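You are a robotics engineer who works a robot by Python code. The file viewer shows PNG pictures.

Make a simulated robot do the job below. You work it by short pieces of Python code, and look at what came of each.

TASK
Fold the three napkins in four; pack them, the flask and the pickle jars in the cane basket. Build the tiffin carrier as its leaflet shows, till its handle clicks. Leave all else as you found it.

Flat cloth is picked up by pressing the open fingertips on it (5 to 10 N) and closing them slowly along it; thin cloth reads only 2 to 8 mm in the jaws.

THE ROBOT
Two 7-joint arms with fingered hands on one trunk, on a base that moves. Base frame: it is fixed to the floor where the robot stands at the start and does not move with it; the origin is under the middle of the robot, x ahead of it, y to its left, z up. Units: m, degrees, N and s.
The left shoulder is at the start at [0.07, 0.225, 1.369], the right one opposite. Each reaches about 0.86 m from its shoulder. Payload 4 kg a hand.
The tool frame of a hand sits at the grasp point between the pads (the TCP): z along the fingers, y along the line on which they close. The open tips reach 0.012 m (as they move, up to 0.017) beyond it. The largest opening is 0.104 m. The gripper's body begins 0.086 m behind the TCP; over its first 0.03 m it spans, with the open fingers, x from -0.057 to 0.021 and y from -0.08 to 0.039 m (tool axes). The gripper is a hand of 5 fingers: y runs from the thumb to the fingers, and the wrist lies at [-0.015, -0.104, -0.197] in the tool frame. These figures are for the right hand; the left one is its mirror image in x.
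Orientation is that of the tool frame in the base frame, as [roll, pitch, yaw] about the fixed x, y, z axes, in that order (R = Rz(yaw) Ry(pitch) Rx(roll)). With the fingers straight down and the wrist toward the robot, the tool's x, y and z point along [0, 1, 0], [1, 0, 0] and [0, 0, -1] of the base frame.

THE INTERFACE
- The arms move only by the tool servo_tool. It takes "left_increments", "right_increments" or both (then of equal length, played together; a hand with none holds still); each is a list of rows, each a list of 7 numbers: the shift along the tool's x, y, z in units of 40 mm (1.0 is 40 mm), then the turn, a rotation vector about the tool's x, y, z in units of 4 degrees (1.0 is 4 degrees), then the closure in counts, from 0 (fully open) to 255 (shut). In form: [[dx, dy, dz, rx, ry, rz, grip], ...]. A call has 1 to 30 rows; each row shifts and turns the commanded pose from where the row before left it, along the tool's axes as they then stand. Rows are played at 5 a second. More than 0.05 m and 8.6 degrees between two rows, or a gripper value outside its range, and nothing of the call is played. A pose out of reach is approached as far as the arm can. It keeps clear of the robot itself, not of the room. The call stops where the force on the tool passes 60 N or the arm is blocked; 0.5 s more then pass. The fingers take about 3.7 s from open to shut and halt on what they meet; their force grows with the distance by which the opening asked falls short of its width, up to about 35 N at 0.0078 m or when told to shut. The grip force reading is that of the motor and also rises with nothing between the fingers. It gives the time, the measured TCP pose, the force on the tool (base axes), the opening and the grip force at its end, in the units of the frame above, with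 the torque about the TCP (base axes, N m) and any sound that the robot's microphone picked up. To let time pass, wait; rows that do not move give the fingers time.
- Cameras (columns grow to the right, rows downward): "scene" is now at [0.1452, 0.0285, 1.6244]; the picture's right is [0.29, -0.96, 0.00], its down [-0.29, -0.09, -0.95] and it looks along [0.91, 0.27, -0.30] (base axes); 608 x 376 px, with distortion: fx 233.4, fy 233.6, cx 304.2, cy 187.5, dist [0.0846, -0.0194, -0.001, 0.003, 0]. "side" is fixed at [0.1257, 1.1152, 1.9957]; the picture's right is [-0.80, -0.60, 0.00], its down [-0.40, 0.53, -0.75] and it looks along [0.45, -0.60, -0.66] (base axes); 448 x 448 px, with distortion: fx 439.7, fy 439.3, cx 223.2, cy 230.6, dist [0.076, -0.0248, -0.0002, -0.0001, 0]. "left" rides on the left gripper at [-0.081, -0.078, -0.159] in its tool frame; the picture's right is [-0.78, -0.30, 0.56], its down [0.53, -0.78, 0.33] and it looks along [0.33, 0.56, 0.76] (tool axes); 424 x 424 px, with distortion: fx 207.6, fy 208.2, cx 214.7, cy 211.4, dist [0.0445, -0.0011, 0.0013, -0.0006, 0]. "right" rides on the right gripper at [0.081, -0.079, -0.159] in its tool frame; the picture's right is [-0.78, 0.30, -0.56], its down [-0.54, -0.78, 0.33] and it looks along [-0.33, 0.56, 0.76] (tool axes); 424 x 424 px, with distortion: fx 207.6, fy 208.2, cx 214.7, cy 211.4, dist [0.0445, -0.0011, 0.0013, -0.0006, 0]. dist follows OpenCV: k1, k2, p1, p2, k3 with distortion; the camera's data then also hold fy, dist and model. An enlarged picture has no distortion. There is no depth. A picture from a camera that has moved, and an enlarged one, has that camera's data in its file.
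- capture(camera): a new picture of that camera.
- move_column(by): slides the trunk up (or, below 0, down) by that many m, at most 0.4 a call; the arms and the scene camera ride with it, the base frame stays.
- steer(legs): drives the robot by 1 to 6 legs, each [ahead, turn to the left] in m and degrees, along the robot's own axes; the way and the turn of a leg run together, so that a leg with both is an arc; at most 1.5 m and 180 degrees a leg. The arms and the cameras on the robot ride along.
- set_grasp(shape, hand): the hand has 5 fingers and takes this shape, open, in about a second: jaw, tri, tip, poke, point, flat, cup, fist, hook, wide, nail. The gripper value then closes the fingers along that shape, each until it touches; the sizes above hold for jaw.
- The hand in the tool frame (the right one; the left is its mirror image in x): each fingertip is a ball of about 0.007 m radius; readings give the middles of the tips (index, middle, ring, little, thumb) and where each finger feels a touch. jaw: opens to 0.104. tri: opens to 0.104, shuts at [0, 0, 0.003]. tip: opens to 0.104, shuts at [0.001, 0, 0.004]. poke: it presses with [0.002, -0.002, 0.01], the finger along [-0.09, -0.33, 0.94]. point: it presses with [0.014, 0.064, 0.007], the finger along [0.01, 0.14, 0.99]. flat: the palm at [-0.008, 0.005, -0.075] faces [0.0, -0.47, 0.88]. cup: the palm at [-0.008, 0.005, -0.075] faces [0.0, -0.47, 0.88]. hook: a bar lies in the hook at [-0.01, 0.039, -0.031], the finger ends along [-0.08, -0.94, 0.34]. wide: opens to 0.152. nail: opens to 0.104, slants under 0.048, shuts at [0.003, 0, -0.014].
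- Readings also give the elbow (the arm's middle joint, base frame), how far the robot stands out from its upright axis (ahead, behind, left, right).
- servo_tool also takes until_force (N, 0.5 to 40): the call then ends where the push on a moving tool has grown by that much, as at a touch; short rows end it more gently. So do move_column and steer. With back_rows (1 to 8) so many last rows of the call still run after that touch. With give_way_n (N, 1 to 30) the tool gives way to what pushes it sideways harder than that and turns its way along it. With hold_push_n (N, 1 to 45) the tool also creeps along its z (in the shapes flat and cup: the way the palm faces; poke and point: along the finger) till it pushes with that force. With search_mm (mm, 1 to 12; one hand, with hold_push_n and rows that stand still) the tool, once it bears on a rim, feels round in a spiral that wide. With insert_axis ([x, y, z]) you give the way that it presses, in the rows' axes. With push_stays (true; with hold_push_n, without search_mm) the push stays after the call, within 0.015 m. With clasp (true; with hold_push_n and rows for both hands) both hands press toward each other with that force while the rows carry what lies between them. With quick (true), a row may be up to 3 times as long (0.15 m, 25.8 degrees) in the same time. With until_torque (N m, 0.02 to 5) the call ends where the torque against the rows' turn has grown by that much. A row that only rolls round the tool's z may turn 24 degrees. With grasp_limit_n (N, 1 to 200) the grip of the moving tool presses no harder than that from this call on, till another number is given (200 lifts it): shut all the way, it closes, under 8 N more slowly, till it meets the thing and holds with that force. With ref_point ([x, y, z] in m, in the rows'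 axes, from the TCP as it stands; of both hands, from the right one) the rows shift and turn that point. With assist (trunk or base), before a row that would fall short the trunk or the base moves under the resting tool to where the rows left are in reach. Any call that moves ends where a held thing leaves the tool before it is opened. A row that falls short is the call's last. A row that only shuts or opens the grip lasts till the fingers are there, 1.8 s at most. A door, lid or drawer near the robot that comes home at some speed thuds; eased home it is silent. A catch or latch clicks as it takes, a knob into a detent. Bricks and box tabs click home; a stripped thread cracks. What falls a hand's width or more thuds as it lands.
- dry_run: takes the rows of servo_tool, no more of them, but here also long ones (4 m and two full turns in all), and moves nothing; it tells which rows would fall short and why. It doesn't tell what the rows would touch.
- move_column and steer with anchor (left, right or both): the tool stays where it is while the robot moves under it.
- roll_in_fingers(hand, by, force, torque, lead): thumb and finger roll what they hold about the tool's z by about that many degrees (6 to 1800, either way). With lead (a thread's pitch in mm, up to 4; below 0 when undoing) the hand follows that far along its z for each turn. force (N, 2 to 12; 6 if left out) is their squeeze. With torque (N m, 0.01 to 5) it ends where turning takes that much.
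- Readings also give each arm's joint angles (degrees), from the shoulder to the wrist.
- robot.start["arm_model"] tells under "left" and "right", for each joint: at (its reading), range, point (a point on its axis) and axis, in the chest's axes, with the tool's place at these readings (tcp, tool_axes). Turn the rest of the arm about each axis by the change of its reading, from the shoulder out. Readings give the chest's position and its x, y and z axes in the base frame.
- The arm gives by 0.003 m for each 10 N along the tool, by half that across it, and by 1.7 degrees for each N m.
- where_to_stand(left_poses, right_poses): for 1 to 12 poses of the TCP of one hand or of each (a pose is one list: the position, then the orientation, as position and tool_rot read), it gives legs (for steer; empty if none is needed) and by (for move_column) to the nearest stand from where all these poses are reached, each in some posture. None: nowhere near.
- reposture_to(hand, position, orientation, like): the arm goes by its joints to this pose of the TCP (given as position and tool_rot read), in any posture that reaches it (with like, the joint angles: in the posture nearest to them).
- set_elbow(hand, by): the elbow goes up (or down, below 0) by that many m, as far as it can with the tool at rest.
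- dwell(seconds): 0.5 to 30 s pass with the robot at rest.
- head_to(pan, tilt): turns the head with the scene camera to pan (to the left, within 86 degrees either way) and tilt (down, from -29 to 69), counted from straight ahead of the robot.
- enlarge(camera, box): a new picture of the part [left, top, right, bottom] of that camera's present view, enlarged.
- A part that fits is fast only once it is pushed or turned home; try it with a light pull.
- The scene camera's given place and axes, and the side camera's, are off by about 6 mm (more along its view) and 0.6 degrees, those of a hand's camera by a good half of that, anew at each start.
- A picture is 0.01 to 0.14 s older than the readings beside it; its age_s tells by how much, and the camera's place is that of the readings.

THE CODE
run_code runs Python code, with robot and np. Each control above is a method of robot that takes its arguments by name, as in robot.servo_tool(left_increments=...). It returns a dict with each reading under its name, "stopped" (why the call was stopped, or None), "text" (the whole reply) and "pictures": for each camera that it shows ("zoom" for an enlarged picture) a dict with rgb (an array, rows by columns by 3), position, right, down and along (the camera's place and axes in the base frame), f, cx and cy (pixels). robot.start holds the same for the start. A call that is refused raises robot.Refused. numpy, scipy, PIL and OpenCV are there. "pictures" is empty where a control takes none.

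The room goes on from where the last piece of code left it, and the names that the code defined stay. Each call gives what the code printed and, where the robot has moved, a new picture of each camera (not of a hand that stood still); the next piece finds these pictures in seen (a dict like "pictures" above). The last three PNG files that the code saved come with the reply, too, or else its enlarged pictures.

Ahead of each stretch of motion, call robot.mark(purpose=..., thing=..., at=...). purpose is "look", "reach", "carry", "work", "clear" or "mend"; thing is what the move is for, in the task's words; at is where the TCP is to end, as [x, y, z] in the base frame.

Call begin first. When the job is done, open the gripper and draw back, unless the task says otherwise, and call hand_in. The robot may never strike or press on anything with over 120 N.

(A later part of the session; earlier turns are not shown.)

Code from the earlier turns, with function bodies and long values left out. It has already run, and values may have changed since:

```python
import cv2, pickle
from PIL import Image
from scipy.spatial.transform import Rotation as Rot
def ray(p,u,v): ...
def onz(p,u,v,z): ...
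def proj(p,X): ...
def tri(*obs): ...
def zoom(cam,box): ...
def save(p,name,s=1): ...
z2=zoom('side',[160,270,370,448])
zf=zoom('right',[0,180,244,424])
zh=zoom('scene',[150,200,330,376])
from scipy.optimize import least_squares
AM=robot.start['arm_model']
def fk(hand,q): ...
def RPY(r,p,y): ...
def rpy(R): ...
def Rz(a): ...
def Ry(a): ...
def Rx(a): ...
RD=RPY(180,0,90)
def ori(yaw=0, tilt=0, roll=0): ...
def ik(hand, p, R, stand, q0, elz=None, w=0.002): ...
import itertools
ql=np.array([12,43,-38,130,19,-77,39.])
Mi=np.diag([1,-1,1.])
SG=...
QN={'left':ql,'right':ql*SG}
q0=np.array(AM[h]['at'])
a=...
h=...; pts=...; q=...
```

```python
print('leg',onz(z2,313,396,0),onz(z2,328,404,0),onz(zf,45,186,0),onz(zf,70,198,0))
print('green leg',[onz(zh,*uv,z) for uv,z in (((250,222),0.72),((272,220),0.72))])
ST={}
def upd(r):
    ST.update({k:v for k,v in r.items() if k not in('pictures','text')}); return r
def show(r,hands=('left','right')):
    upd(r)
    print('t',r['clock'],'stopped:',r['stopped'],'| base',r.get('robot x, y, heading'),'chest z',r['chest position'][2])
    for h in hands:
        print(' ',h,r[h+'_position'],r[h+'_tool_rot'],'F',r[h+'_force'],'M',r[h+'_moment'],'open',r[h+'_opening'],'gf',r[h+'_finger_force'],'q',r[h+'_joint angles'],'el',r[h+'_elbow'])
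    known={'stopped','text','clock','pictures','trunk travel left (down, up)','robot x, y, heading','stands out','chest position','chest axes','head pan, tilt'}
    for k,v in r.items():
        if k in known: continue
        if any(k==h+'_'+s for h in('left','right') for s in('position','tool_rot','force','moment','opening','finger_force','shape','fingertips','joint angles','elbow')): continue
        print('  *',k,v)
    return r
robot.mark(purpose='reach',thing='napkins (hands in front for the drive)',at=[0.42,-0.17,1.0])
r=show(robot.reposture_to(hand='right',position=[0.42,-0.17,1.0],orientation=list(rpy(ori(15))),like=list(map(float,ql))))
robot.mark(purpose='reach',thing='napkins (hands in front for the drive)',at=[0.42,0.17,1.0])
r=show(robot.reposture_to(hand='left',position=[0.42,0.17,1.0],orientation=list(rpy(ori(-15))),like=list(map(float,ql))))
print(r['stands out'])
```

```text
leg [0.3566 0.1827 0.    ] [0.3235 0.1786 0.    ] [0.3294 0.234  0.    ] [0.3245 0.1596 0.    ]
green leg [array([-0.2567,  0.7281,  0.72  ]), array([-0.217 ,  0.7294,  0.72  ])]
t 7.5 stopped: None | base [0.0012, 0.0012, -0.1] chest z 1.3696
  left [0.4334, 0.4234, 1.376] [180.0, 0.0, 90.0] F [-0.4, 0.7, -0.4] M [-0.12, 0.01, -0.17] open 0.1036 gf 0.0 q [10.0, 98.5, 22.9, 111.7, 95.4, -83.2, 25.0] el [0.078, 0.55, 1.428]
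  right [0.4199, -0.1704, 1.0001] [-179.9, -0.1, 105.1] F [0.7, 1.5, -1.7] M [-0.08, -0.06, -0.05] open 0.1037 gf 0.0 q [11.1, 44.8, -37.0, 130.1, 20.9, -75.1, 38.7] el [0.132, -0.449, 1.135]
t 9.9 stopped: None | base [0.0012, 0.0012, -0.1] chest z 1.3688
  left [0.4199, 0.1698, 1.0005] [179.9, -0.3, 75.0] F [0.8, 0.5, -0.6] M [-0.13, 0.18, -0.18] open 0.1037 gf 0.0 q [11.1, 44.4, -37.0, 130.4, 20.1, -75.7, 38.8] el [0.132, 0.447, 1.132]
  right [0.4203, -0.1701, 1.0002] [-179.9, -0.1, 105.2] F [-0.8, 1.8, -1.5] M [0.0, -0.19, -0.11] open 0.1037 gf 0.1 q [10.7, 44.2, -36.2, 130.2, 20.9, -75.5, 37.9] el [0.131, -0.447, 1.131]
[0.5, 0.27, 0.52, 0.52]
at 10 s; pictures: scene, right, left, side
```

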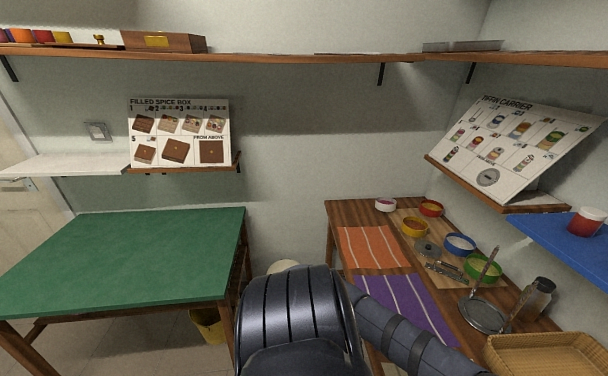

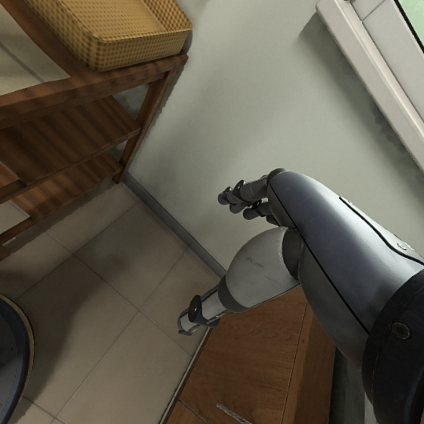

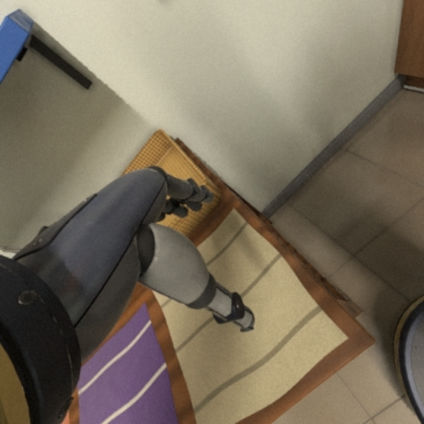

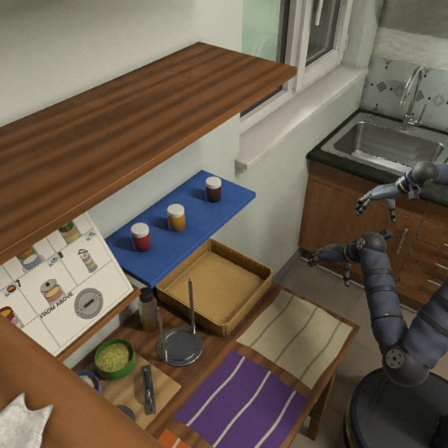

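```python
R1=seen['right'];S3=seen['scene'];L1=seen['left']
zj=zoom('right',[0,30,240,270])
zk=zoom('scene',[420,90,608,215])
zl=zoom('scene',[230,190,430,376])
def ony(p,u,v,y):
    o,w=ray(p,u,v); return o+w*(y-o[1])/w[1]
def onx(p,u,v,x):
    o,w=ray(p,u,v); return o+w*(x-o[0])/w[0]
for uv in [(0,198),(25,183),(140,128),(0,252),(30,215),(120,170),(185,57),(0,105)]:
    print(uv,ony(R1,*uv,0.18))
```

```text
(0, 198) [0.4193 0.18   0.452 ]
(25, 183) [0.4782 0.18   0.4686]
(140, 128) [0.904  0.18   0.4619]
(0, 252) [0.3434 0.18   0.0255]
(30, 215) [0.4662 0.18   0.2255]
(120, 170) [0.8913 0.18   0.1265]
(185, 57) [0.9862 0.18   0.761 ]
(0, 105) [0.4771 0.18   0.7577]
at 10 s; pictures: 024_zoom.png, 025_zoom.png, 026_zoom.png
```

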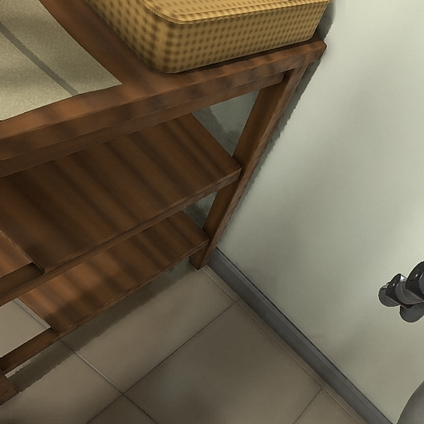

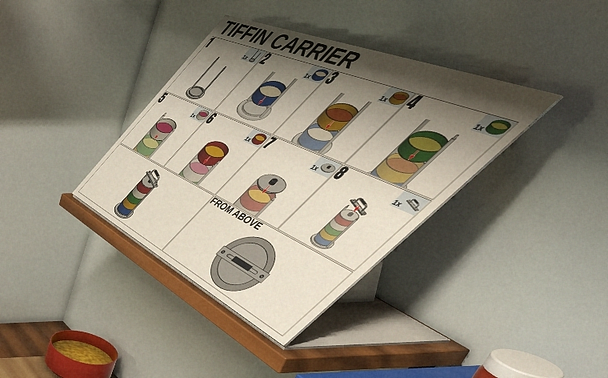

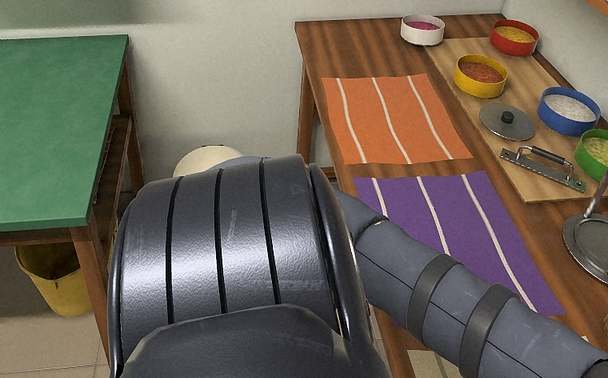

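```python
robot.mark(purpose='reach',thing='napkins (drive to the middle of the table)',at=[0.45,0.73,1.0])
r=show(robot.steer(legs=[[0,91],[0.52,0],[0.06,-91]]))
r=show(robot.head_to(pan=0,tilt=52),hands=())
```

```text
t 22.5 stopped: stopped in leg 3: the robot was blocked (the scanner: something stands in the base's way); the commanded pose is now the measured one | base [-0.0034, 0.533, 58.8] chest z 1.3688
  left [0.0701, 0.9828, 0.9997] [179.9, -0.2, 133.9] F [0.0, 0.2, -0.6] M [0.01, -0.05, -0.06] open 0.1037 gf 0.0 q [11.0, 44.4, -37.0, 130.2, 20.2, -75.6, 38.7] el [-0.316, 0.88, 1.1319]
  right [0.3609, 0.8064, 0.9999] [-179.9, -0.1, 164.0] F [0.1, 2.7, 0.1] M [-0.44, -0.05, 0.02] open 0.1037 gf 0.0 q [10.5, 44.2, -36.2, 130.2, 20.8, -75.5, 37.9] el [0.448, 0.416, 1.131]
  * stops so far 1
  * stopped in leg 3 the robot was blocked (the scanner: something stands in the base's way); the commanded pose is now the measured one
t 24.5 stopped: None | base [-0.0034, 0.533, 58.8] chest z 1.3688
  * stops so far 1
at 25 s; pictures: scene, right, left, side
```

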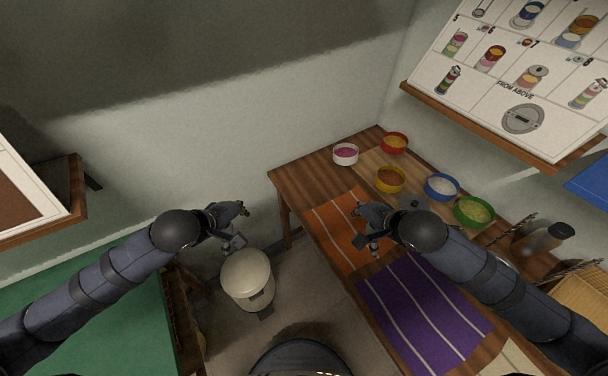

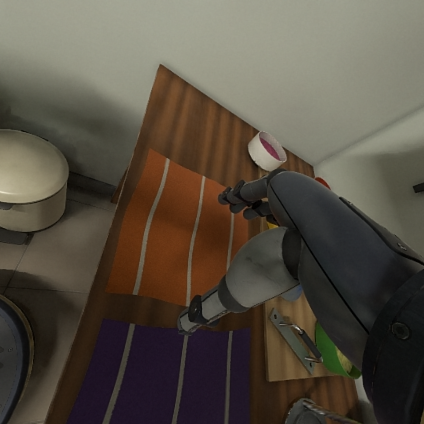

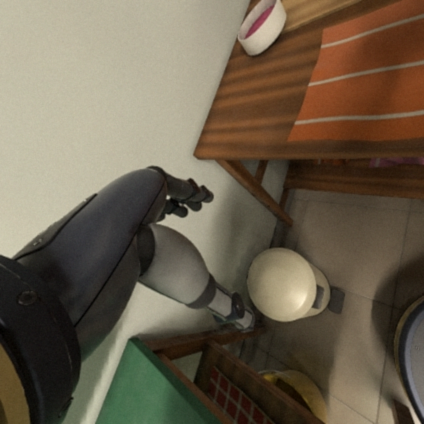

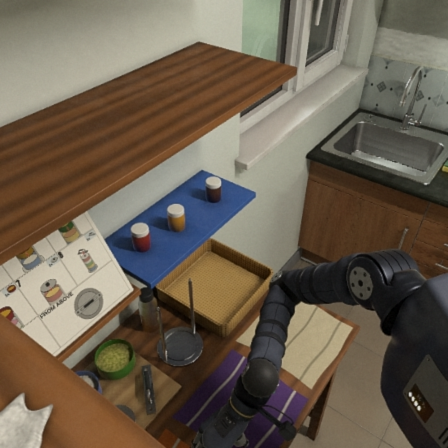

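```python
S4=seen['scene'];R4=seen['right'];L4=seen['left']
print({a:b for a,b in S4.items() if a!='rgb'})
print('green leg by left cam',onz(L4,392,404,0),onz(L4,410,410,0))
print('green top corner', onz(S4,160,268,0.78), 'table corner',onz(S4,267,171,0.805),tri((S4,267,171),(L4,194,154),(R4,160,64)))
print('bin',tri((S4,245,272),(L4,281,284)), 'pedal',onz(S4,265,318,0.02),onz(L4,344,300,0.02))
zm=zoom('scene',[320,120,440,200])
zn=zoom('scene',[395,160,515,240])
zo=zoom('scene',[420,0,608,150])
```

```text
{'position': array([0.0645, 0.6453, 1.5687]), 'right': array([ 0.8565, -0.5162,  0.    ]), 'down': array([-0.4066, -0.6748, -0.6159]), 'along': array([ 0.3179,  0.5275, -0.7878]), 'f': 233.4, 'cx': 304.2, 'cy': 187.5, 'fy': 233.6, 'dist': array([ 0.0846, -0.0194, -0.001 ,  0.003 ,  0.    ]), 'model': 'radial', 'age_s': 0.039}
green leg by left cam [-0.2263  0.7788  0.    ] [-0.2131  0.7359  0.    ]
green top corner [-0.1993  1.1307  0.78  ] table corner [0.2802 1.3196 0.805 ] (array([0.2887, 1.3111, 0.8022]), [0.0123, 0.0105, 0.003])
bin (array([0.0306, 1.0646, 0.5503]), [0.0088, 0.0088]) pedal [0.0017 0.9816 0.02  ] [0.0486 0.9634 0.02  ]
at 25 s; pictures: 030_zoom.png, 031_zoom.png, 032_zoom.png
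```

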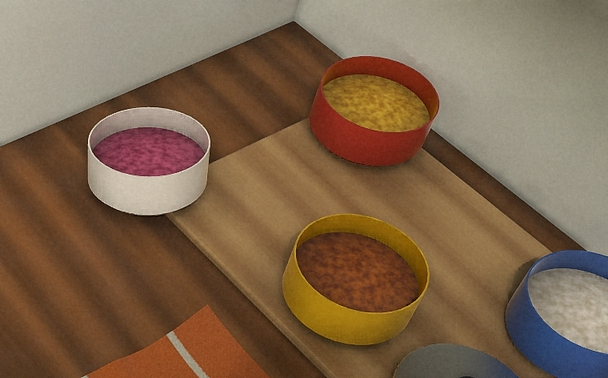

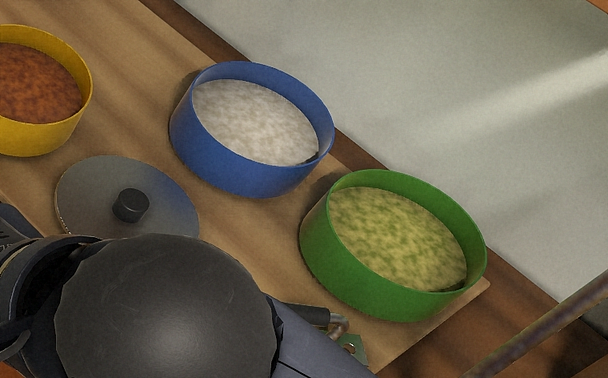

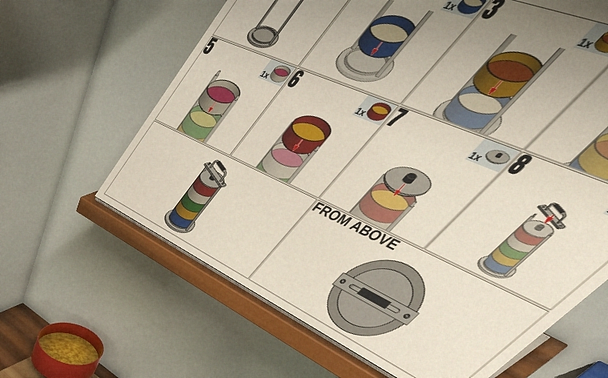

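```python
robot.mark(purpose='reach',thing='napkins (face the table)',at=[0.45,0.71,1.0])
r=show(robot.steer(legs=[[0,-35],[0.04,-23.8]]))
```

```text
t 26.7 stopped: stopped in leg 1: the robot was blocked (the scanner: something stands in the base's way); the commanded pose is now the measured one | base [-0.0034, 0.533, 58.6] chest z 1.3688
  left [0.0717, 0.9825, 0.9997] [179.9, -0.2, 133.7] F [-0.2, 0.2, -0.6] M [-0.01, -0.07, -0.06] open 0.1037 gf 0.2 q [11.0, 44.4, -37.0, 130.2, 20.2, -75.6, 38.7] el [-0.315, 0.881, 1.132]
  right [0.3618, 0.8051, 0.9999] [-179.9, -0.1, 163.8] F [-0.1, 2.8, 0.1] M [-0.46, -0.06, 0.0] open 0.1037 gf 0.0 q [10.5, 44.2, -36.2, 130.2, 20.8, -75.5, 37.9] el [0.447, 0.414, 1.131]
  * stops so far 2
  * stopped in leg 1 the robot was blocked (the scanner: something stands in the base's way); the commanded pose is now the measured one
at 27 s; pictures: scene, side
```

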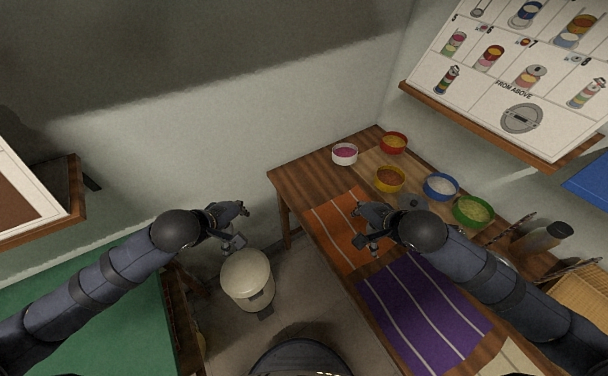

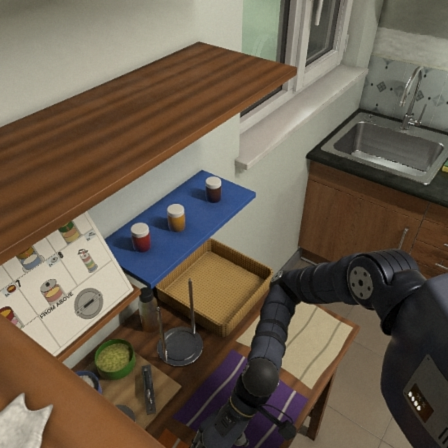

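```python
a=zoom('left',[304,280,424,424])
b=zoom('right',[0,200,200,424])
c=zoom('scene',[130,240,430,376])
```

```text
at 27 s; pictures: 035_zoom.png, 036_zoom.png, 037_zoom.png
```

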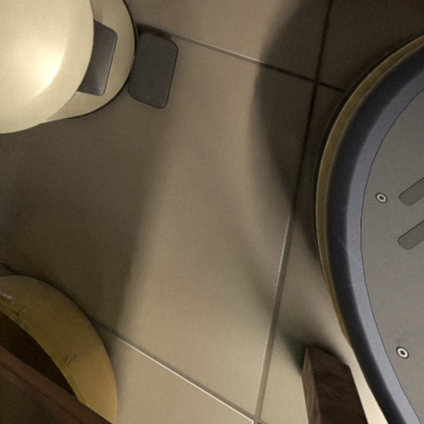

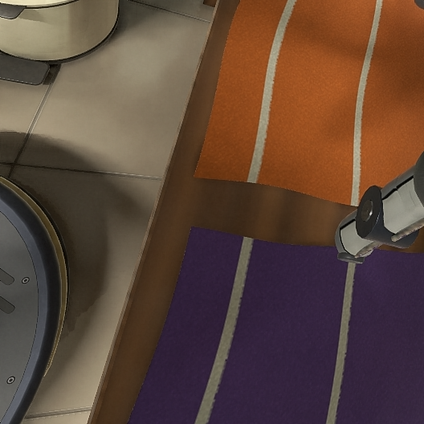

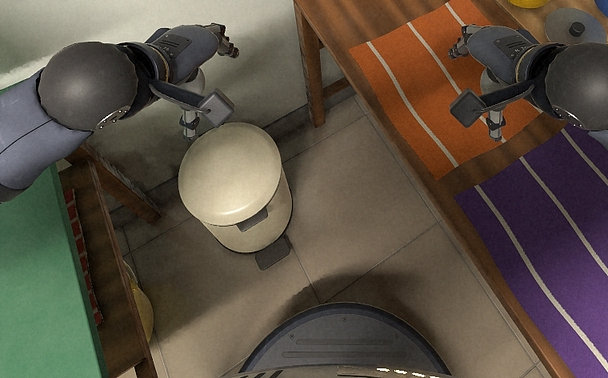

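```python
print(onz(a,305,346,0),onz(a,349,366,0),onz(a,303,380,0))
robot.mark(purpose='mend',thing='napkins (get the base round the green table leg)',at=[0.47,0.69,1.0])
r=show(robot.steer(legs=[[-0.07,0],[0,-29],[0.10,-29.6]]))
```

```text
[-0.2117  0.7798 -0.    ] [-0.208   0.7401  0.    ] [-0.2472  0.7765  0.    ]
t 30.8 stopped: None | base [0.0558, 0.4944, 0.1] chest z 1.3688
  left [0.4769, 0.6696, 0.9999] [179.9, -0.2, 74.9] F [0.1, -0.1, -0.7] M [0.2, 0.0, 0.08] open 0.1037 gf 0.1 q [11.1, 44.3, -37.0, 130.1, 20.2, -75.6, 38.6] el [0.19, 0.947, 1.132]
  right [0.4751, 0.3297, 1.0009] [180.0, 0.0, 105.0] F [1.5, 1.9, -1.4] M [-0.23, 0.09, -0.05] open 0.1037 gf 0.1 q [10.5, 44.2, -36.1, 130.3, 20.8, -75.5, 38.0] el [0.186, 0.053, 1.131]
  * stops so far 2
at 31 s; pictures: scene, right, left, side
```

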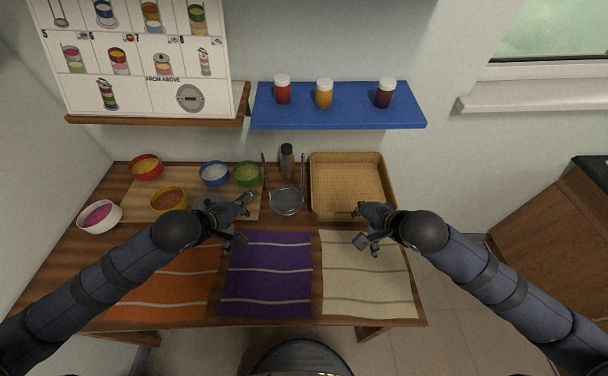

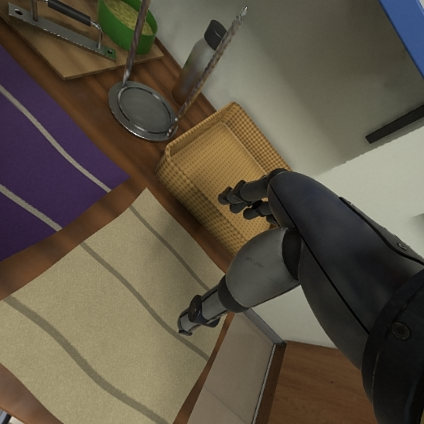

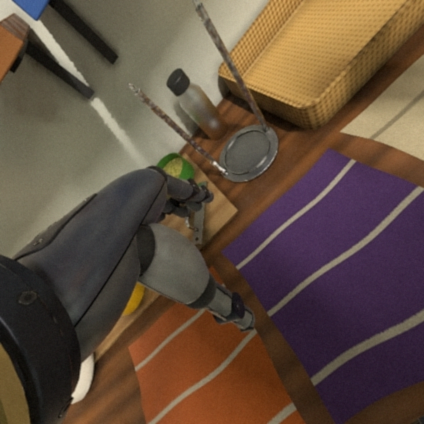

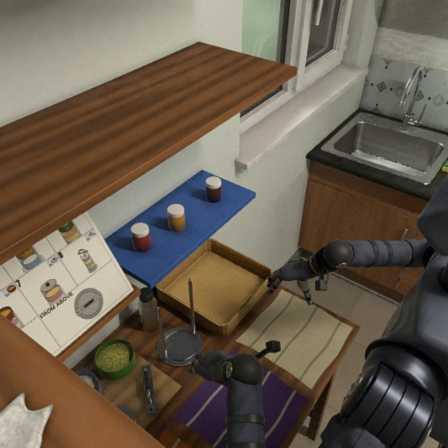

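```python
from PIL import ImageDraw
def ortho(p,x0,x1,y0,y1,z,res=0.001,grid=0.05,name=None,marks=()):
    # picture: up=+x, left=+y
    xs=np.arange(x1,x0,-res);ys=np.arange(y1,y0,-res)
    X,Y=np.meshgrid(xs,ys,indexing='ij')
    P=np.stack([X.ravel(),Y.ravel(),np.full(X.size,z)],1)-np.array(p['position'])
    cz=P@np.array(p['along']);a=P@np.array(p['right'])/cz;b=P@np.array(p['down'])/cz
    d=p.get('dist',None)
    if d is not None:
        r2=a*a+b*b;k=1+d[0]*r2+d[1]*r2*r2
        a,b=a*k+2*d[2]*a*b+d[3]*(r2+2*a*a),b*k+d[2]*(r2+2*b*b)+2*d[3]*a*b
        cz=np.where(r2>2.6,-1,cz)
    u=(a*p['f']+p['cx']);v=(b*p.get('fy',p['f'])+p['cy']);u[cz<=0]=-9
    im=cv2.remap(np.array(p['rgb'],np.uint8),u.reshape(X.shape).astype(np.float32),v.reshape(X.shape).astype(np.float32),cv2.INTER_CUBIC)
    raw=im.copy()
    if name:
        I=Image.fromarray(im);D=ImageDraw.Draw(I,'RGBA')
        if grid:
            for x in np.arange(np.ceil(x0/grid)*grid,x1,grid):
                D.line([(0,(x1-x)/res),(I.width,(x1-x)/res)],fill=(0,255,255,70));D.text((2,(x1-x)/res),f'{x:.2f}',fill=(255,255,0,255))
            for y in np.arange(np.ceil(y0/grid)*grid,y1,grid):
                D.line([((y1-y)/res,0),((y1-y)/res,I.height)],fill=(0,255,255,70));D.text(((y1-y)/res+2,2),f'{y:.2f}',fill=(255,255,0,255))
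        for m in marks:
            cx,cy=(y1-m[1])/res,(x1-m[0])/res;D.ellipse([cx-3,cy-3,cx+3,cy+3],outline=(255,0,0,255))
        I.save(name)
    return raw
def zoom_on(cam,pts,pic=None,pad=8):
    p=pic or robot.capture(camera=cam)['pictures'][cam]
    uv=proj(p,pts);H,W=p['rgb'].shape[:2]
    lo=np.maximum(uv.min(0)-pad,0);hi=np.minimum(uv.max(0)+pad,[W,H])
    return zoom(cam,[int(lo[0]),int(lo[1]),int(hi[0]),int(hi[1])])
def boxpts(x0,x1,y0,y1,z0,z1=None):
    return [[x,y,z] for x in(x0,x1) for y in(y0,y1) for z in(z0,z0 if z1 is None else z1)]
S5=seen['scene'];R5=seen['right'];L5=seen['left']
TZ=0.805
zp=zoom_on('scene',boxpts(0.28,0.63,0.12,0.78,TZ),S5)
ortho(zp,0.27,0.65,0.12,0.80,TZ,res=0.0007,name='o1.png')
ortho(R5,0.27,0.65,0.12,0.80,TZ,res=0.0007,name='o2.png')
ortho(L5,0.27,0.65,0.35,1.1,TZ,res=0.0008,name='o3.png')
```

```text
at 31 s; pictures: o1.png, o2.png, o3.png
```

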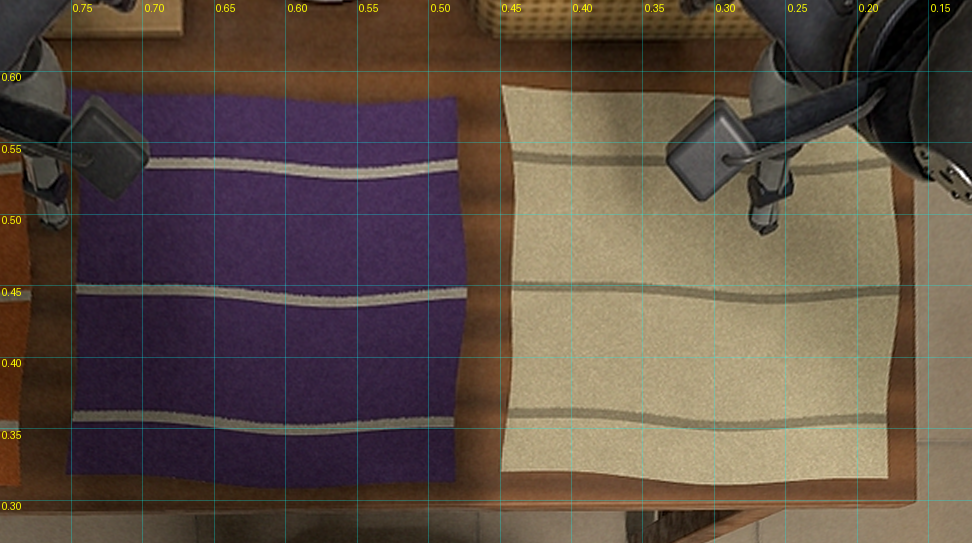

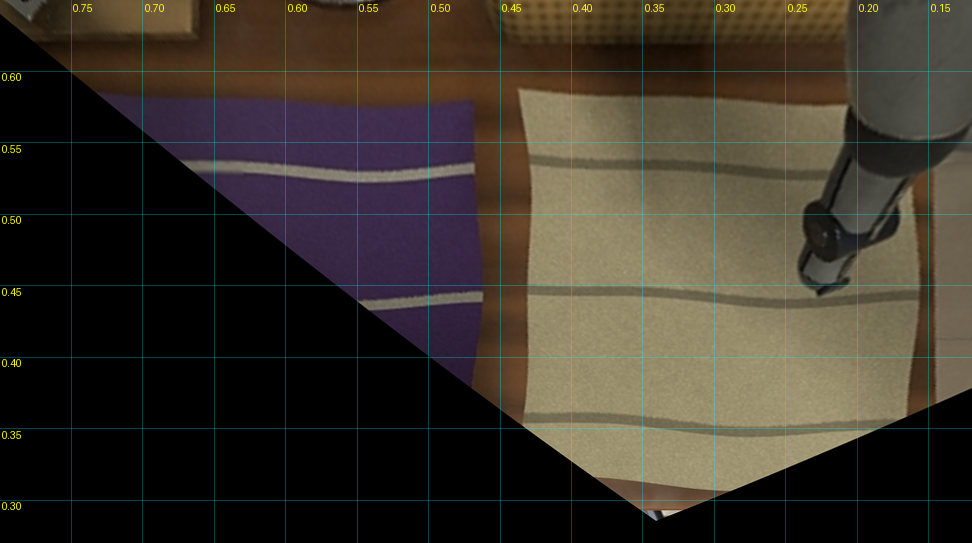

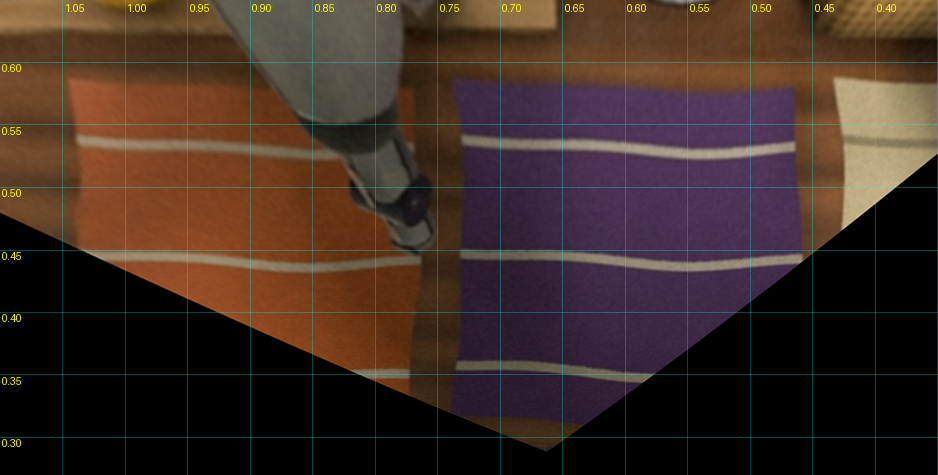

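```python
a=zoom_on('right',boxpts(0.36,0.60,0.40,0.48,TZ),R5)
raw=ortho(a,0.35,0.60,0.42,0.48,TZ,res=0.0003)
g=raw.astype(float)[...,1]
e=[]
for row in g:
    d=np.convolve(row,[1,1,1,0,-1,-1,-1],'same');k=np.argmax(d[110:190])+110
    w=d[k-4:k+5].clip(0);e.append((w*np.arange(k-4,k+5)).sum()/w.sum())
e=np.array(e)
import matplotlib; matplotlib.use('Agg'); import matplotlib.pyplot as plt
plt.figure(figsize=(9,4));plt.plot(0.60-np.arange(len(e))*0.0003,0.48-e*0.0003);plt.ylim(0.425,0.44);plt.grid();plt.savefig('e.png');plt.close()
b=zoom_on('right',boxpts(0.63,0.78,0.48,0.64,TZ,0.86),R5);save(b,'b.png',1.5)
c=zoom('right',[0,0,130,100]);save(c,'c.png',1.5)
```

```text
Traceback (most recent call last):
  File "code21", line 10, in <module>
    import matplotlib; matplotlib.use('Agg'); import matplotlib.pyplot as plt
    ^^^^^^^^^^^^^^^^^
ModuleNotFoundError: No module named 'matplotlib'
at 31 s; pictures: 041_zoom.png
```

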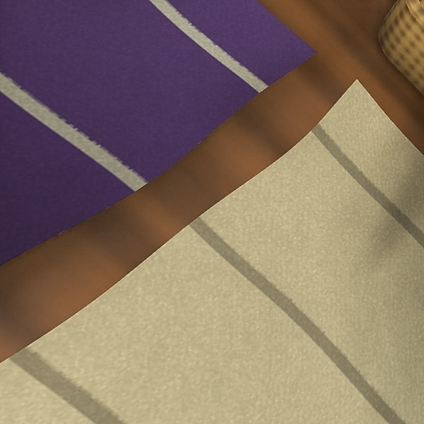

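```python
xs=0.60-np.arange(len(e))*0.0003;ys=0.48-e*0.0003
print([(round(x,3),round(float(np.median(ys[abs(xs-x)<0.002]))*1000,1)) for x in np.arange(0.58,0.37,-0.005)])
b=zoom_on('right',boxpts(0.63,0.78,0.48,0.64,TZ,0.86),R5);save(b,'b.png',1.5)
c=zoom('right',[0,0,130,100]);save(c,'c.png',1.5)
d=zoom('right',[200,0,270,70]);save(d,'d.png',1.5)
```

```text
[(np.float64(0.58), 435.7), (np.float64(0.575), 435.0), (np.float64(0.57), 434.1), (np.float64(0.565), 433.2), (np.float64(0.56), 432.4), (np.float64(0.555), 431.6), (np.float64(0.55), 430.7), (np.float64(0.545), 430.0), (np.float64(0.54), 429.2), (np.float64(0.535), 428.8), (np.float64(0.53), 428.2), (np.float64(0.525), 428.0), (np.float64(0.52), 427.8), (np.float64(0.515), 427.6), (np.float64(0.51), 427.6), (np.float64(0.505), 427.7), (np.float64(0.5), 427.9), (np.float64(0.495), 428.0), (np.float64(0.49), 428.3), (np.float64(0.485), 428.7), (np.float64(0.48), 429.0), (np.float64(0.475), 429.4), (np.float64(0.47), 429.7), (np.float64(0.465), 430.0), (np.float64(0.46), 430.2), (np.float64(0.455), 430.4), (np.float64(0.45), 430.5), (np.float64(0.445), 430.5), (np.float64(0.44), 430.6), (np.float64(0.435), 430.5), (np.float64(0.43), 430.5), (np.float64(0.425), 430.4), (np.float64(0.42), 430.3), (np.float64(0.415), 430.2), (np.float64(0.41), 430.2), (np.float64(0.405), 430.1), (np.float64(0.4), 430.1), (np.float64(0.395), 430.2), (np.float64(0.39), 430.4), (np.float64(0.385), 430.6), (np.float64(0.38), 431.0), (np.float64(0.375), 431.4)]
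at 31 s; pictures: b.png, c.png, d.png
```

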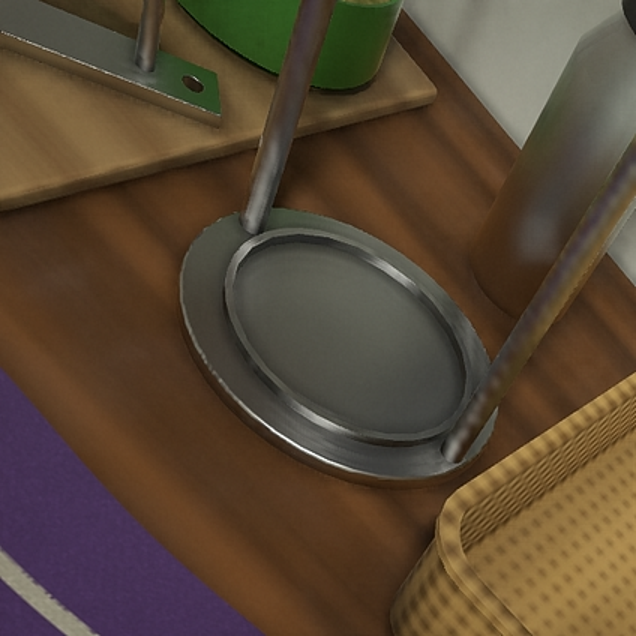

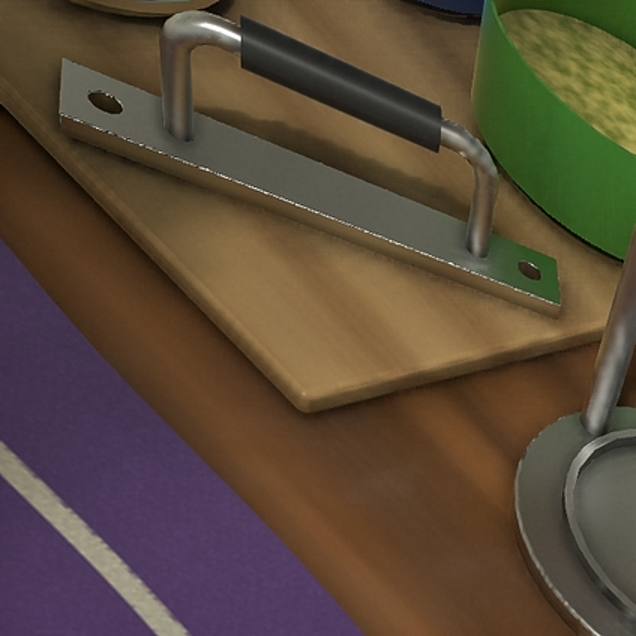

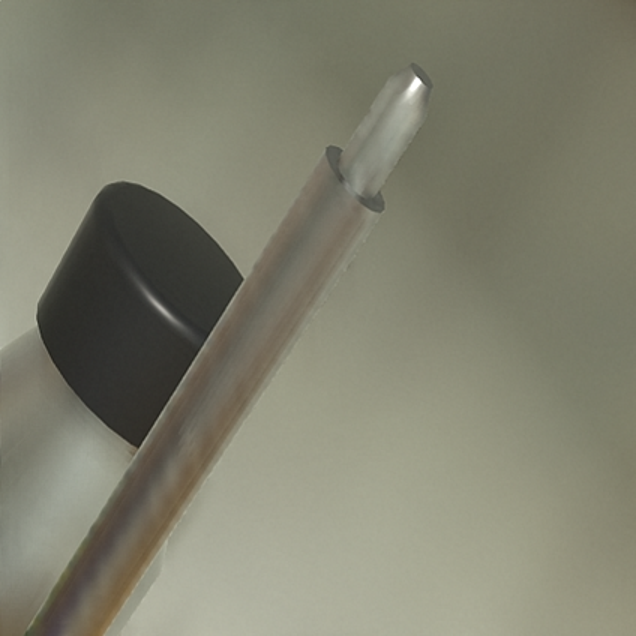

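```python
from scipy.interpolate import CubicSpline, PchipInterpolator
from scipy.spatial.transform import Slerp
GR={'left':0,'right':0}
def pose(h): return np.array(ST[h+'_position'],float),RPY(*ST[h+'_tool_rot'])
def g_of(op): return float(np.clip(255*(1-op/0.1037),0,255))
def make_rows(paths,v=0.035,w=6.5,n=None,ease=True,start=None,gv=14):
    # paths: hand -> list of (pos,R,grip); None keeps the one before. All hands same number of waypoints.
    W={}
    for h,wp in paths.items():
        p,R=(start or {}).get(h) or pose(h);L=[(p,R,GR[h])]
        for a in wp:
            a=list(a)+[None]*(3-len(a))
            L.append((L[-1][0] if a[0] is None else np.array(a[0],float),L[-1][1] if a[1] is None else a[1],L[-1][2] if a[2] is None else a[2]))
        W[h]=L
    m=len(next(iter(W.values())))
    seg=[max(max(np.linalg.norm(L[i+1][0]-L[i][0])/v,np.degrees(Rot.from_matrix(L[i][1].T@L[i+1][1]).magnitude())/w,abs(L[i+1][2]-L[i][2])/gv,0.3) for L in W.values()) for i in range(m-1)]
    s=np.r_[0,np.cumsum(seg)]
    N=n or int(np.ceil(s[-1]+(2 if ease else 0)))
    while True:
        st=np.ones(N)
        if ease and N>=4: st[0]=st[-1]=0.35;st[1]=st[-2]=0.75
        t=np.r_[0,np.cumsum(st)]/st.sum()*s[-1];t[-1]=s[-1]
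        out={};ok=True
        for h,L in W.items():
            P=PchipInterpolator(s,np.array([a[0] for a in L]))(t) if m>2 else np.array([L[0][0]+(L[1][0]-L[0][0])*k/s[-1] for k in t])
            Rs=Slerp(s,Rot.from_matrix([a[1] for a in L]))(t).as_matrix();G=np.interp(t,s,[a[2] for a in L])
            rows=[]
            for i in range(N):
                d=Rs[i].T@(P[i+1]-P[i]);rv=np.degrees(Rot.from_matrix(Rs[i].T@Rs[i+1]).as_rotvec())
                if np.linalg.norm(d)>0.0485 or np.linalg.norm(rv)>8.4: ok=False
                rows.append([*map(float,d/0.04),*map(float,rv/4),float(round(G[i+1]))])
            out[h]=rows
        if ok: return out,{h:L[-1] for h,L in W.items()}
        N+=1
def dry(paths,**k):
    rows,end=make_rows(paths,**k);n=len(next(iter(rows.values())))
    if n>30: rows,end=make_rows(paths,**{**k,'v':0.047,'w':8.2});n=len(next(iter(rows.values())))
    r=robot.dry_run(**{h+'_increments':x[:30] for h,x in rows.items()});print(n,'rows:',r['text'][:900]);return r
def go(paths,v=0.035,w=6.5,n=None,ease=True,start=None,gv=14,tail=0,quiet=False,**kw):
    rows,end=make_rows(paths,v,w,n,ease,start,gv)
    for h in rows: rows[h]+=[[0]*6+[rows[h][-1][6]]]*tail
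    N=len(next(iter(rows.values())))
    k=int(np.ceil(N/30));c=int(np.ceil(N/k))
    for i in range(0,N,c):
        r=robot.servo_tool(**{h+'_increments':x[i:i+c] for h,x in rows.items()},**kw);upd(r)
        for h in rows: GR[h]=rows[h][min(i+c,N)-1][6]
        if r['stopped']: break
    if not quiet or r['stopped']: show(r,hands=tuple(rows))
    return r
def still(hands,grips,**kw):
    if isinstance(hands,str): hands=(hands,)
    r=robot.servo_tool(**{h+'_increments':[[0]*6+[float(g)] for g in grips] for h in hands},**kw)
    for h in hands: GR[h]=float(grips[-1])
    return show(r,hands)
xc=0.448;yl,yr=0.710,0.481
def both(x,z,tilt=0,g=None,yl_=None,yr_=None):
    return {'left':([x,yl_ or yl,z],ori(0,tilt),g),'right':([x,yr_ or yr,z],ori(0,tilt),g)}
def seq(*steps): return {h:[s[h] for s in steps] for h in steps[0]}
dry(seq(both(xc,0.87,0,120),both(xc,0.82),both(xc,0.94),both(0.54,0.94,10),both(0.44,0.83,35)))
```

```text
23 rows: every row is in reach
left fingertips at the last pose, as now bent (base frame): [[0.49, 0.703, 0.86], [0.492, 0.72, 0.86], [0.49, 0.737, 0.864], [0.477, 0.752, 0.878], [0.394, 0.709, 0.794]]
right fingertips at the last pose, as now bent (base frame): [[0.49, 0.486, 0.86], [0.492, 0.469, 0.86], [0.489, 0.452, 0.863], [0.477, 0.437, 0.878], [0.394, 0.48, 0.794]]
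at 31 s; pictures: scene, side
```

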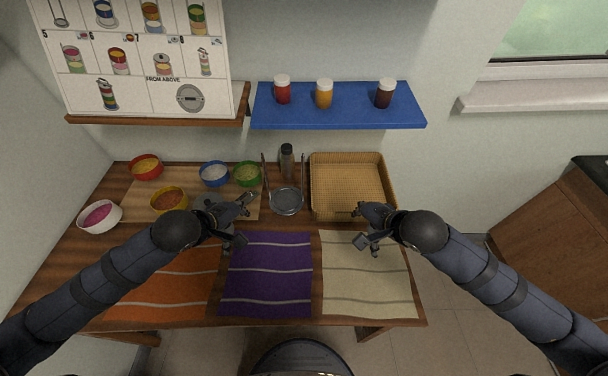

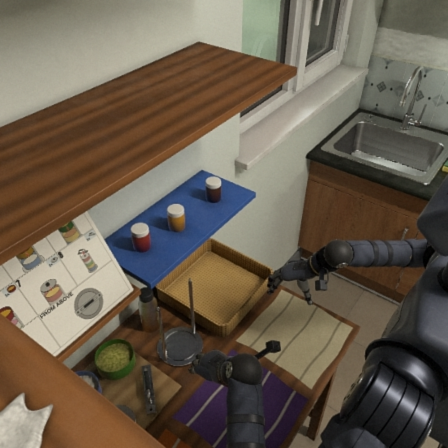

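```python
robot.mark(purpose='reach',thing='purple napkin',at=[xc,yl,0.82])
g0=round(g_of(0.06))
r=go(seq(both(xc+0.003,0.89,0,g0),both(xc,0.832)))
print(r['left_fingertips'],r['right_fingertips'])
r=still(('left','right'),[g0]*7,hold_push_n=7)
print(r['left_fingertips'],r['right_fingertips']);print(r['text'][-600:])
```

```text
t 33.6 stopped: None | base [0.0558, 0.4944, 0.1] chest z 1.3685
  left [0.4487, 0.7093, 0.8311] [-179.8, 0.1, 89.9] F [0.1, 0.1, 1.2] M [0.03, 0.28, 0.18] open 0.0595 gf 0.0 q [-6.2, 38.4, -37.7, 109.2, -4.0, -54.4, 54.0] el [0.115, 0.92, 1.102]
  right [0.4485, 0.4798, 0.8311] [-179.9, 0.1, 90.3] F [1.0, 0.0, -0.4] M [0.12, 0.17, 0.04] open 0.0592 gf 0.1 q [5.7, 14.5, -56.4, 99.0, -19.2, -70.6, 61.8] el [0.17, 0.208, 1.048]
  * left joints allow a turn about the tool's z of [60.0, -110.0]
  * right joints allow a turn about the tool's z of [50.0, -250.0]
  * stops so far 2
[[-0.0059, 0.0366, 0.004], [0.0109, 0.0378, 0.0037], [0.0266, 0.0384, 0.0008], [0.0427, 0.0366, -0.011], [0.001, -0.037, 0.0034]] [[0.0064, 0.0367, 0.0049], [-0.0109, 0.0369, 0.0033], [-0.0264, 0.0384, 0.0005], [-0.0423, 0.04, -0.0125], [-0.0006, -0.0379, 0.0033]]
t 35.5 stopped: None | base [0.0558, 0.4944, 0.1] chest z 1.3687
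  left [0.4487, 0.7096, 0.8186] [-179.8, 0.1, 89.9] F [-0.9, 0.4, 0.9] M [-0.17, 0.01, 0.11] open 0.0596 gf 0.0 q [-6.2, 37.4, -37.9, 106.7, -4.9, -52.4, 54.2] el [0.114, 0.915, 1.099]
  right [0.4494, 0.4805, 0.8119] [179.8, 0.1, 89.8] F [0.6, 0.7, 5.8] M [-0.1, -0.04, -0.08] open 0.0591 gf 0.0 q [5.4, 13.5, -56.4, 94.9, -20.9, -67.4, 63.6] el [0.168, 0.213, 1.046]
  * left_mean force [-0.63, 0.39, 0.88]
  * right_mean force [0.6, 1.15, 0.72]
  * left joints allow a turn about the tool's z of [60.0, -100.0]
  * right joints allow a turn about the tool's z of [50.0, -80.0]
  * stops so far 2
[[-0.0059, 0.0366, 0.004], [0.0109, 0.0378, 0.0037], [0.0266, 0.0384, 0.0008], [0.0427, 0.0366, -0.011], [0.001, -0.037, 0.0034]] [[0.0064, 0.0367, 0.0049], [-0.0112, 0.0356, 0.0036], [-0.0264, 0.0384, 0.0005], [-0.0423, 0.04, -0.0125], [-0.0006, -0.0379, 0.0033]]
036], [-0.0264, 0.0384, 0.0005], [-0.0423, 0.04, -0.0125], [-0.0006, -0.0379, 0.0033]]
right_joint angles: [5.4, 13.5, -56.4, 94.9, -20.9, -67.4, 63.6]
right_elbow: [0.168, 0.213, 1.046]
left joints allow a turn about the tool's z of: [60.0, -100.0]
right joints allow a turn about the tool's z of: [50.0, -80.0]
trunk travel left (down, up): [-0.864, 0.076]
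robot x, y, heading: [0.0558, 0.4944, 0.1]
stands out: [0.46, 0.27, 0.5, 0.36]
chest position: [0.0564, 0.4999, 1.3687]
chest axes: [[1.0, -0.0024, 0.0004], [0.0024, 1.0, 0.0], [-0.0004, 0.0, 1.0]]
head pan, tilt: [0.1, 52.0]
stops so far: 2
at 35 s; pictures: scene, right, left, side
```

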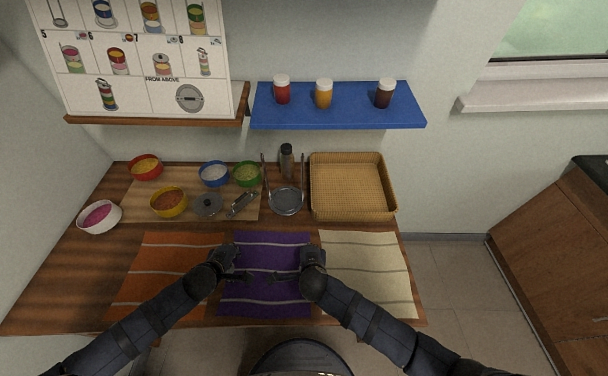

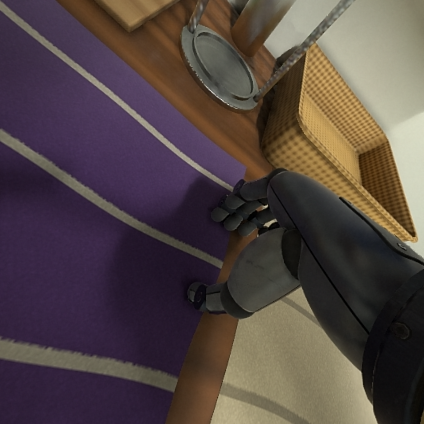

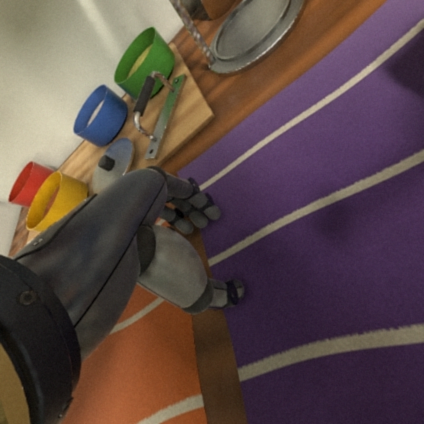

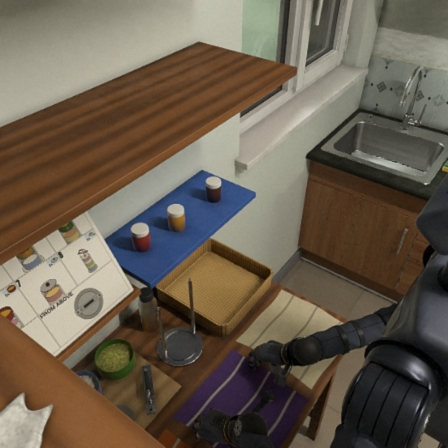

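```python
TZ=0.801
S6=seen['scene'];R6=seen['right'];L6=seen['left']
K={}
K['s_tins1']=zoom('scene',[65,145,195,240]);K['s_tins2']=zoom('scene',[185,135,315,225]);K['s_basket']=zoom('scene',[280,135,420,235]);K['s_jars']=zoom('scene',[245,60,435,140])
K['l_tins']=zoom('left',[0,10,240,250]);K['r_frame']=zoom('right',[160,0,424,264])
robot.mark(purpose='work',thing='purple napkin (pinch the centre line)',at=[xc,yl,0.812])
r=still(('left','right'),[g0]*6+list(np.round(np.linspace(g0,255,15)[1:]))+[255]*2,hold_push_n=7)
print(r['left_fingertips'],r['right_fingertips'])
```

```text
t 40.5 stopped: stopped in row 11 (left hand): the held thing left the tool; the commanded pose is now the measured one | base [0.0558, 0.4944, 0.1] chest z 1.3685
  left [0.4517, 0.7086, 0.8119] [179.6, 0.2, 89.9] F [-1.4, -1.5, 4.6] M [0.11, -0.12, 0.03] open 0.0473 gf 0.1 q [-6.3, 36.5, -37.8, 105.1, -6.0, -50.8, 54.4] el [0.114, 0.911, 1.096]
  right [0.4507, 0.4807, 0.812] [179.5, -0.1, 89.9] F [1.8, 2.1, 3.7] M [-0.35, 0.24, 0.04] open 0.0169 gf 3.2 q [5.2, 13.5, -56.2, 94.9, -21.1, -67.0, 63.6] el [0.167, 0.214, 1.046]
  * left_mean force [0.54, 0.39, 5.47]
  * right_mean force [0.47, 1.6, 6.64]
  * left joints allow a turn about the tool's z of [60.0, -100.0]
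  * right joints allow a turn about the tool's z of [50.0, -240.0]
  * stops so far 2
  * stopped in row 11 (left hand) the held thing left the tool; the commanded pose is now the measured one
[[-0.007, 0.0321, 0.0049], [0.0106, 0.0298, 0.0037], [0.0263, 0.0273, 0.0004], [0.0435, 0.0285, -0.0124], [0.0004, -0.0342, 0.0029]] [[0.0058, 0.0152, 0.0027], [-0.0109, 0.0167, 0.0024], [-0.0272, 0.0116, -0.0002], [-0.043, 0.0141, -0.0125], [-0.0008, -0.0098, 0.002]]
at 40 s; pictures: scene, right, left, side, 053_zoom.png, 054_zoom.png, 055_zoom.png
```

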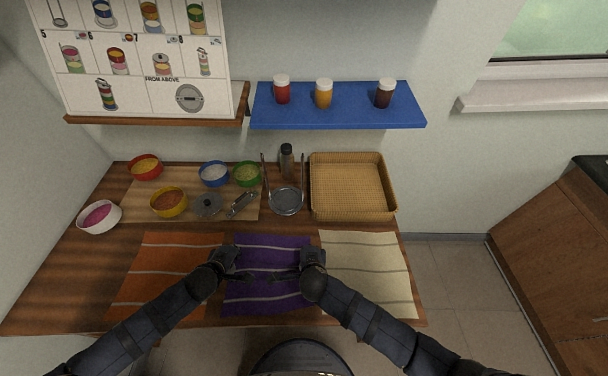

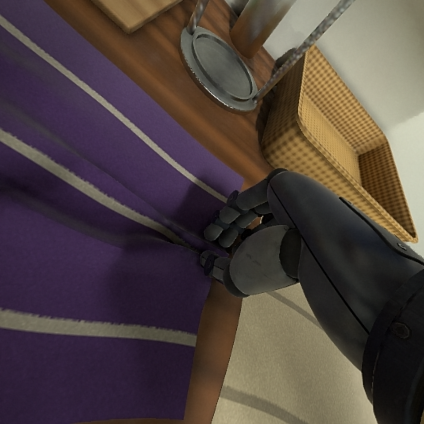

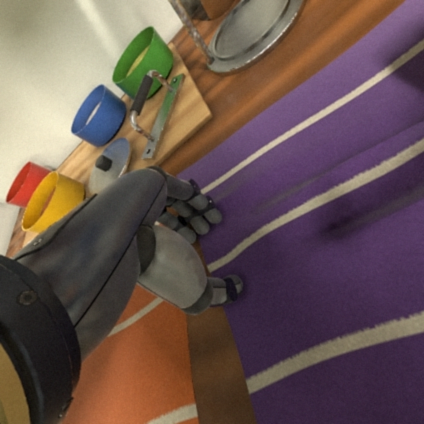

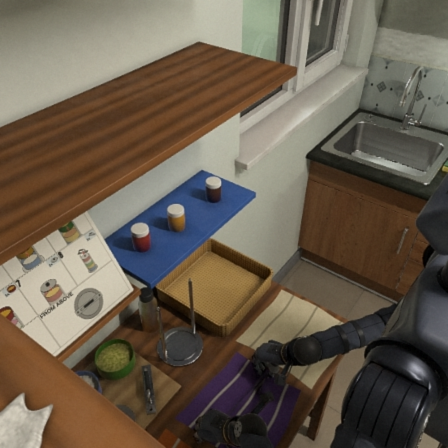

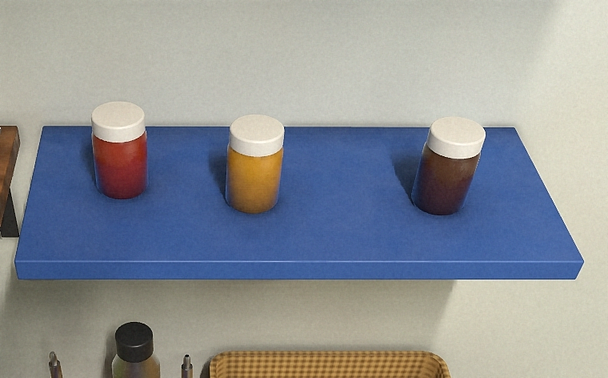

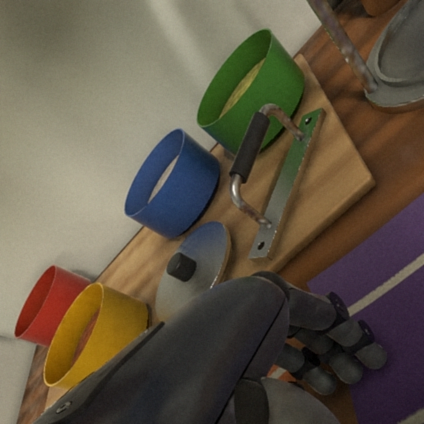

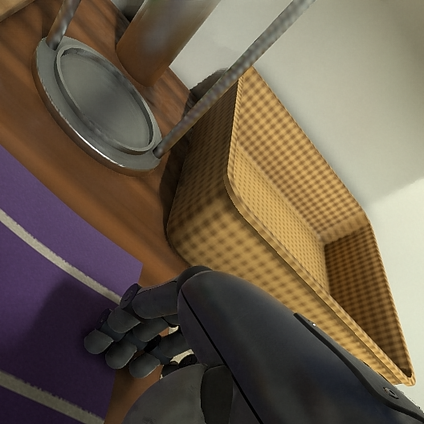

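```python
gl=list(np.round(np.linspace(150,255,8)))+[255]*2
r=robot.servo_tool(left_increments=[[0]*6+[float(g)] for g in gl],right_increments=[[0]*6+[255.]]*len(gl),hold_push_n=7)
GR.update(left=255,right=255);show(r)
print(r['left_fingertips'],r['right_fingertips'])
a=zoom('right',[130,170,300,340]);b=zoom('left',[130,170,300,340])
```

```text
t 47.0 stopped: None | base [0.0558, 0.4944, 0.1] chest z 1.3687
  left [0.4508, 0.7091, 0.8117] [179.3, 0.2, 89.9] F [-0.9, 0.9, 8.6] M [0.0, -0.08, 0.03] open 0.0076 gf 34.6 q [-6.5, 36.4, -37.6, 104.9, -6.4, -50.4, 54.5] el [0.113, 0.911, 1.096]
  right [0.4512, 0.4809, 0.8114] [179.1, -0.2, 89.9] F [-0.2, -0.8, 6.9] M [-0.11, -0.22, 0.08] open 0.0039 gf 35.2 q [5.2, 13.4, -56.0, 94.5, -21.5, -66.5, 63.7] el [0.167, 0.214, 1.046]
  * left_mean force [-0.9, -0.7, 6.88]
  * left_touch [[-0.0054, 0.0153, 0.0121], None, None, None, None]
  * right_mean force [-0.17, 0.0, 7.02]
  * left joints allow a turn about the tool's z of [50.0, -100.0]
  * right joints allow a turn about the tool's z of [50.0, -80.0]
  * stops so far 2
[[-0.0039, 0.0137, 0.0035], [0.0111, 0.0038, 0.0005], [0.0268, 0.0078, 0.0004], [0.0433, 0.0086, -0.0116], [-0.0049, 0.0024, -0.003]] [[0.0077, 0.0085, 0.0027], [-0.0099, 0.0095, 0.0032], [-0.0272, 0.0054, -0.0004], [-0.0425, 0.0064, -0.0114], [-0.0001, 0.0032, -0.0015]]
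at 47 s; pictures: scene, right, left, side, 059_zoom.png, 060_zoom.png
```

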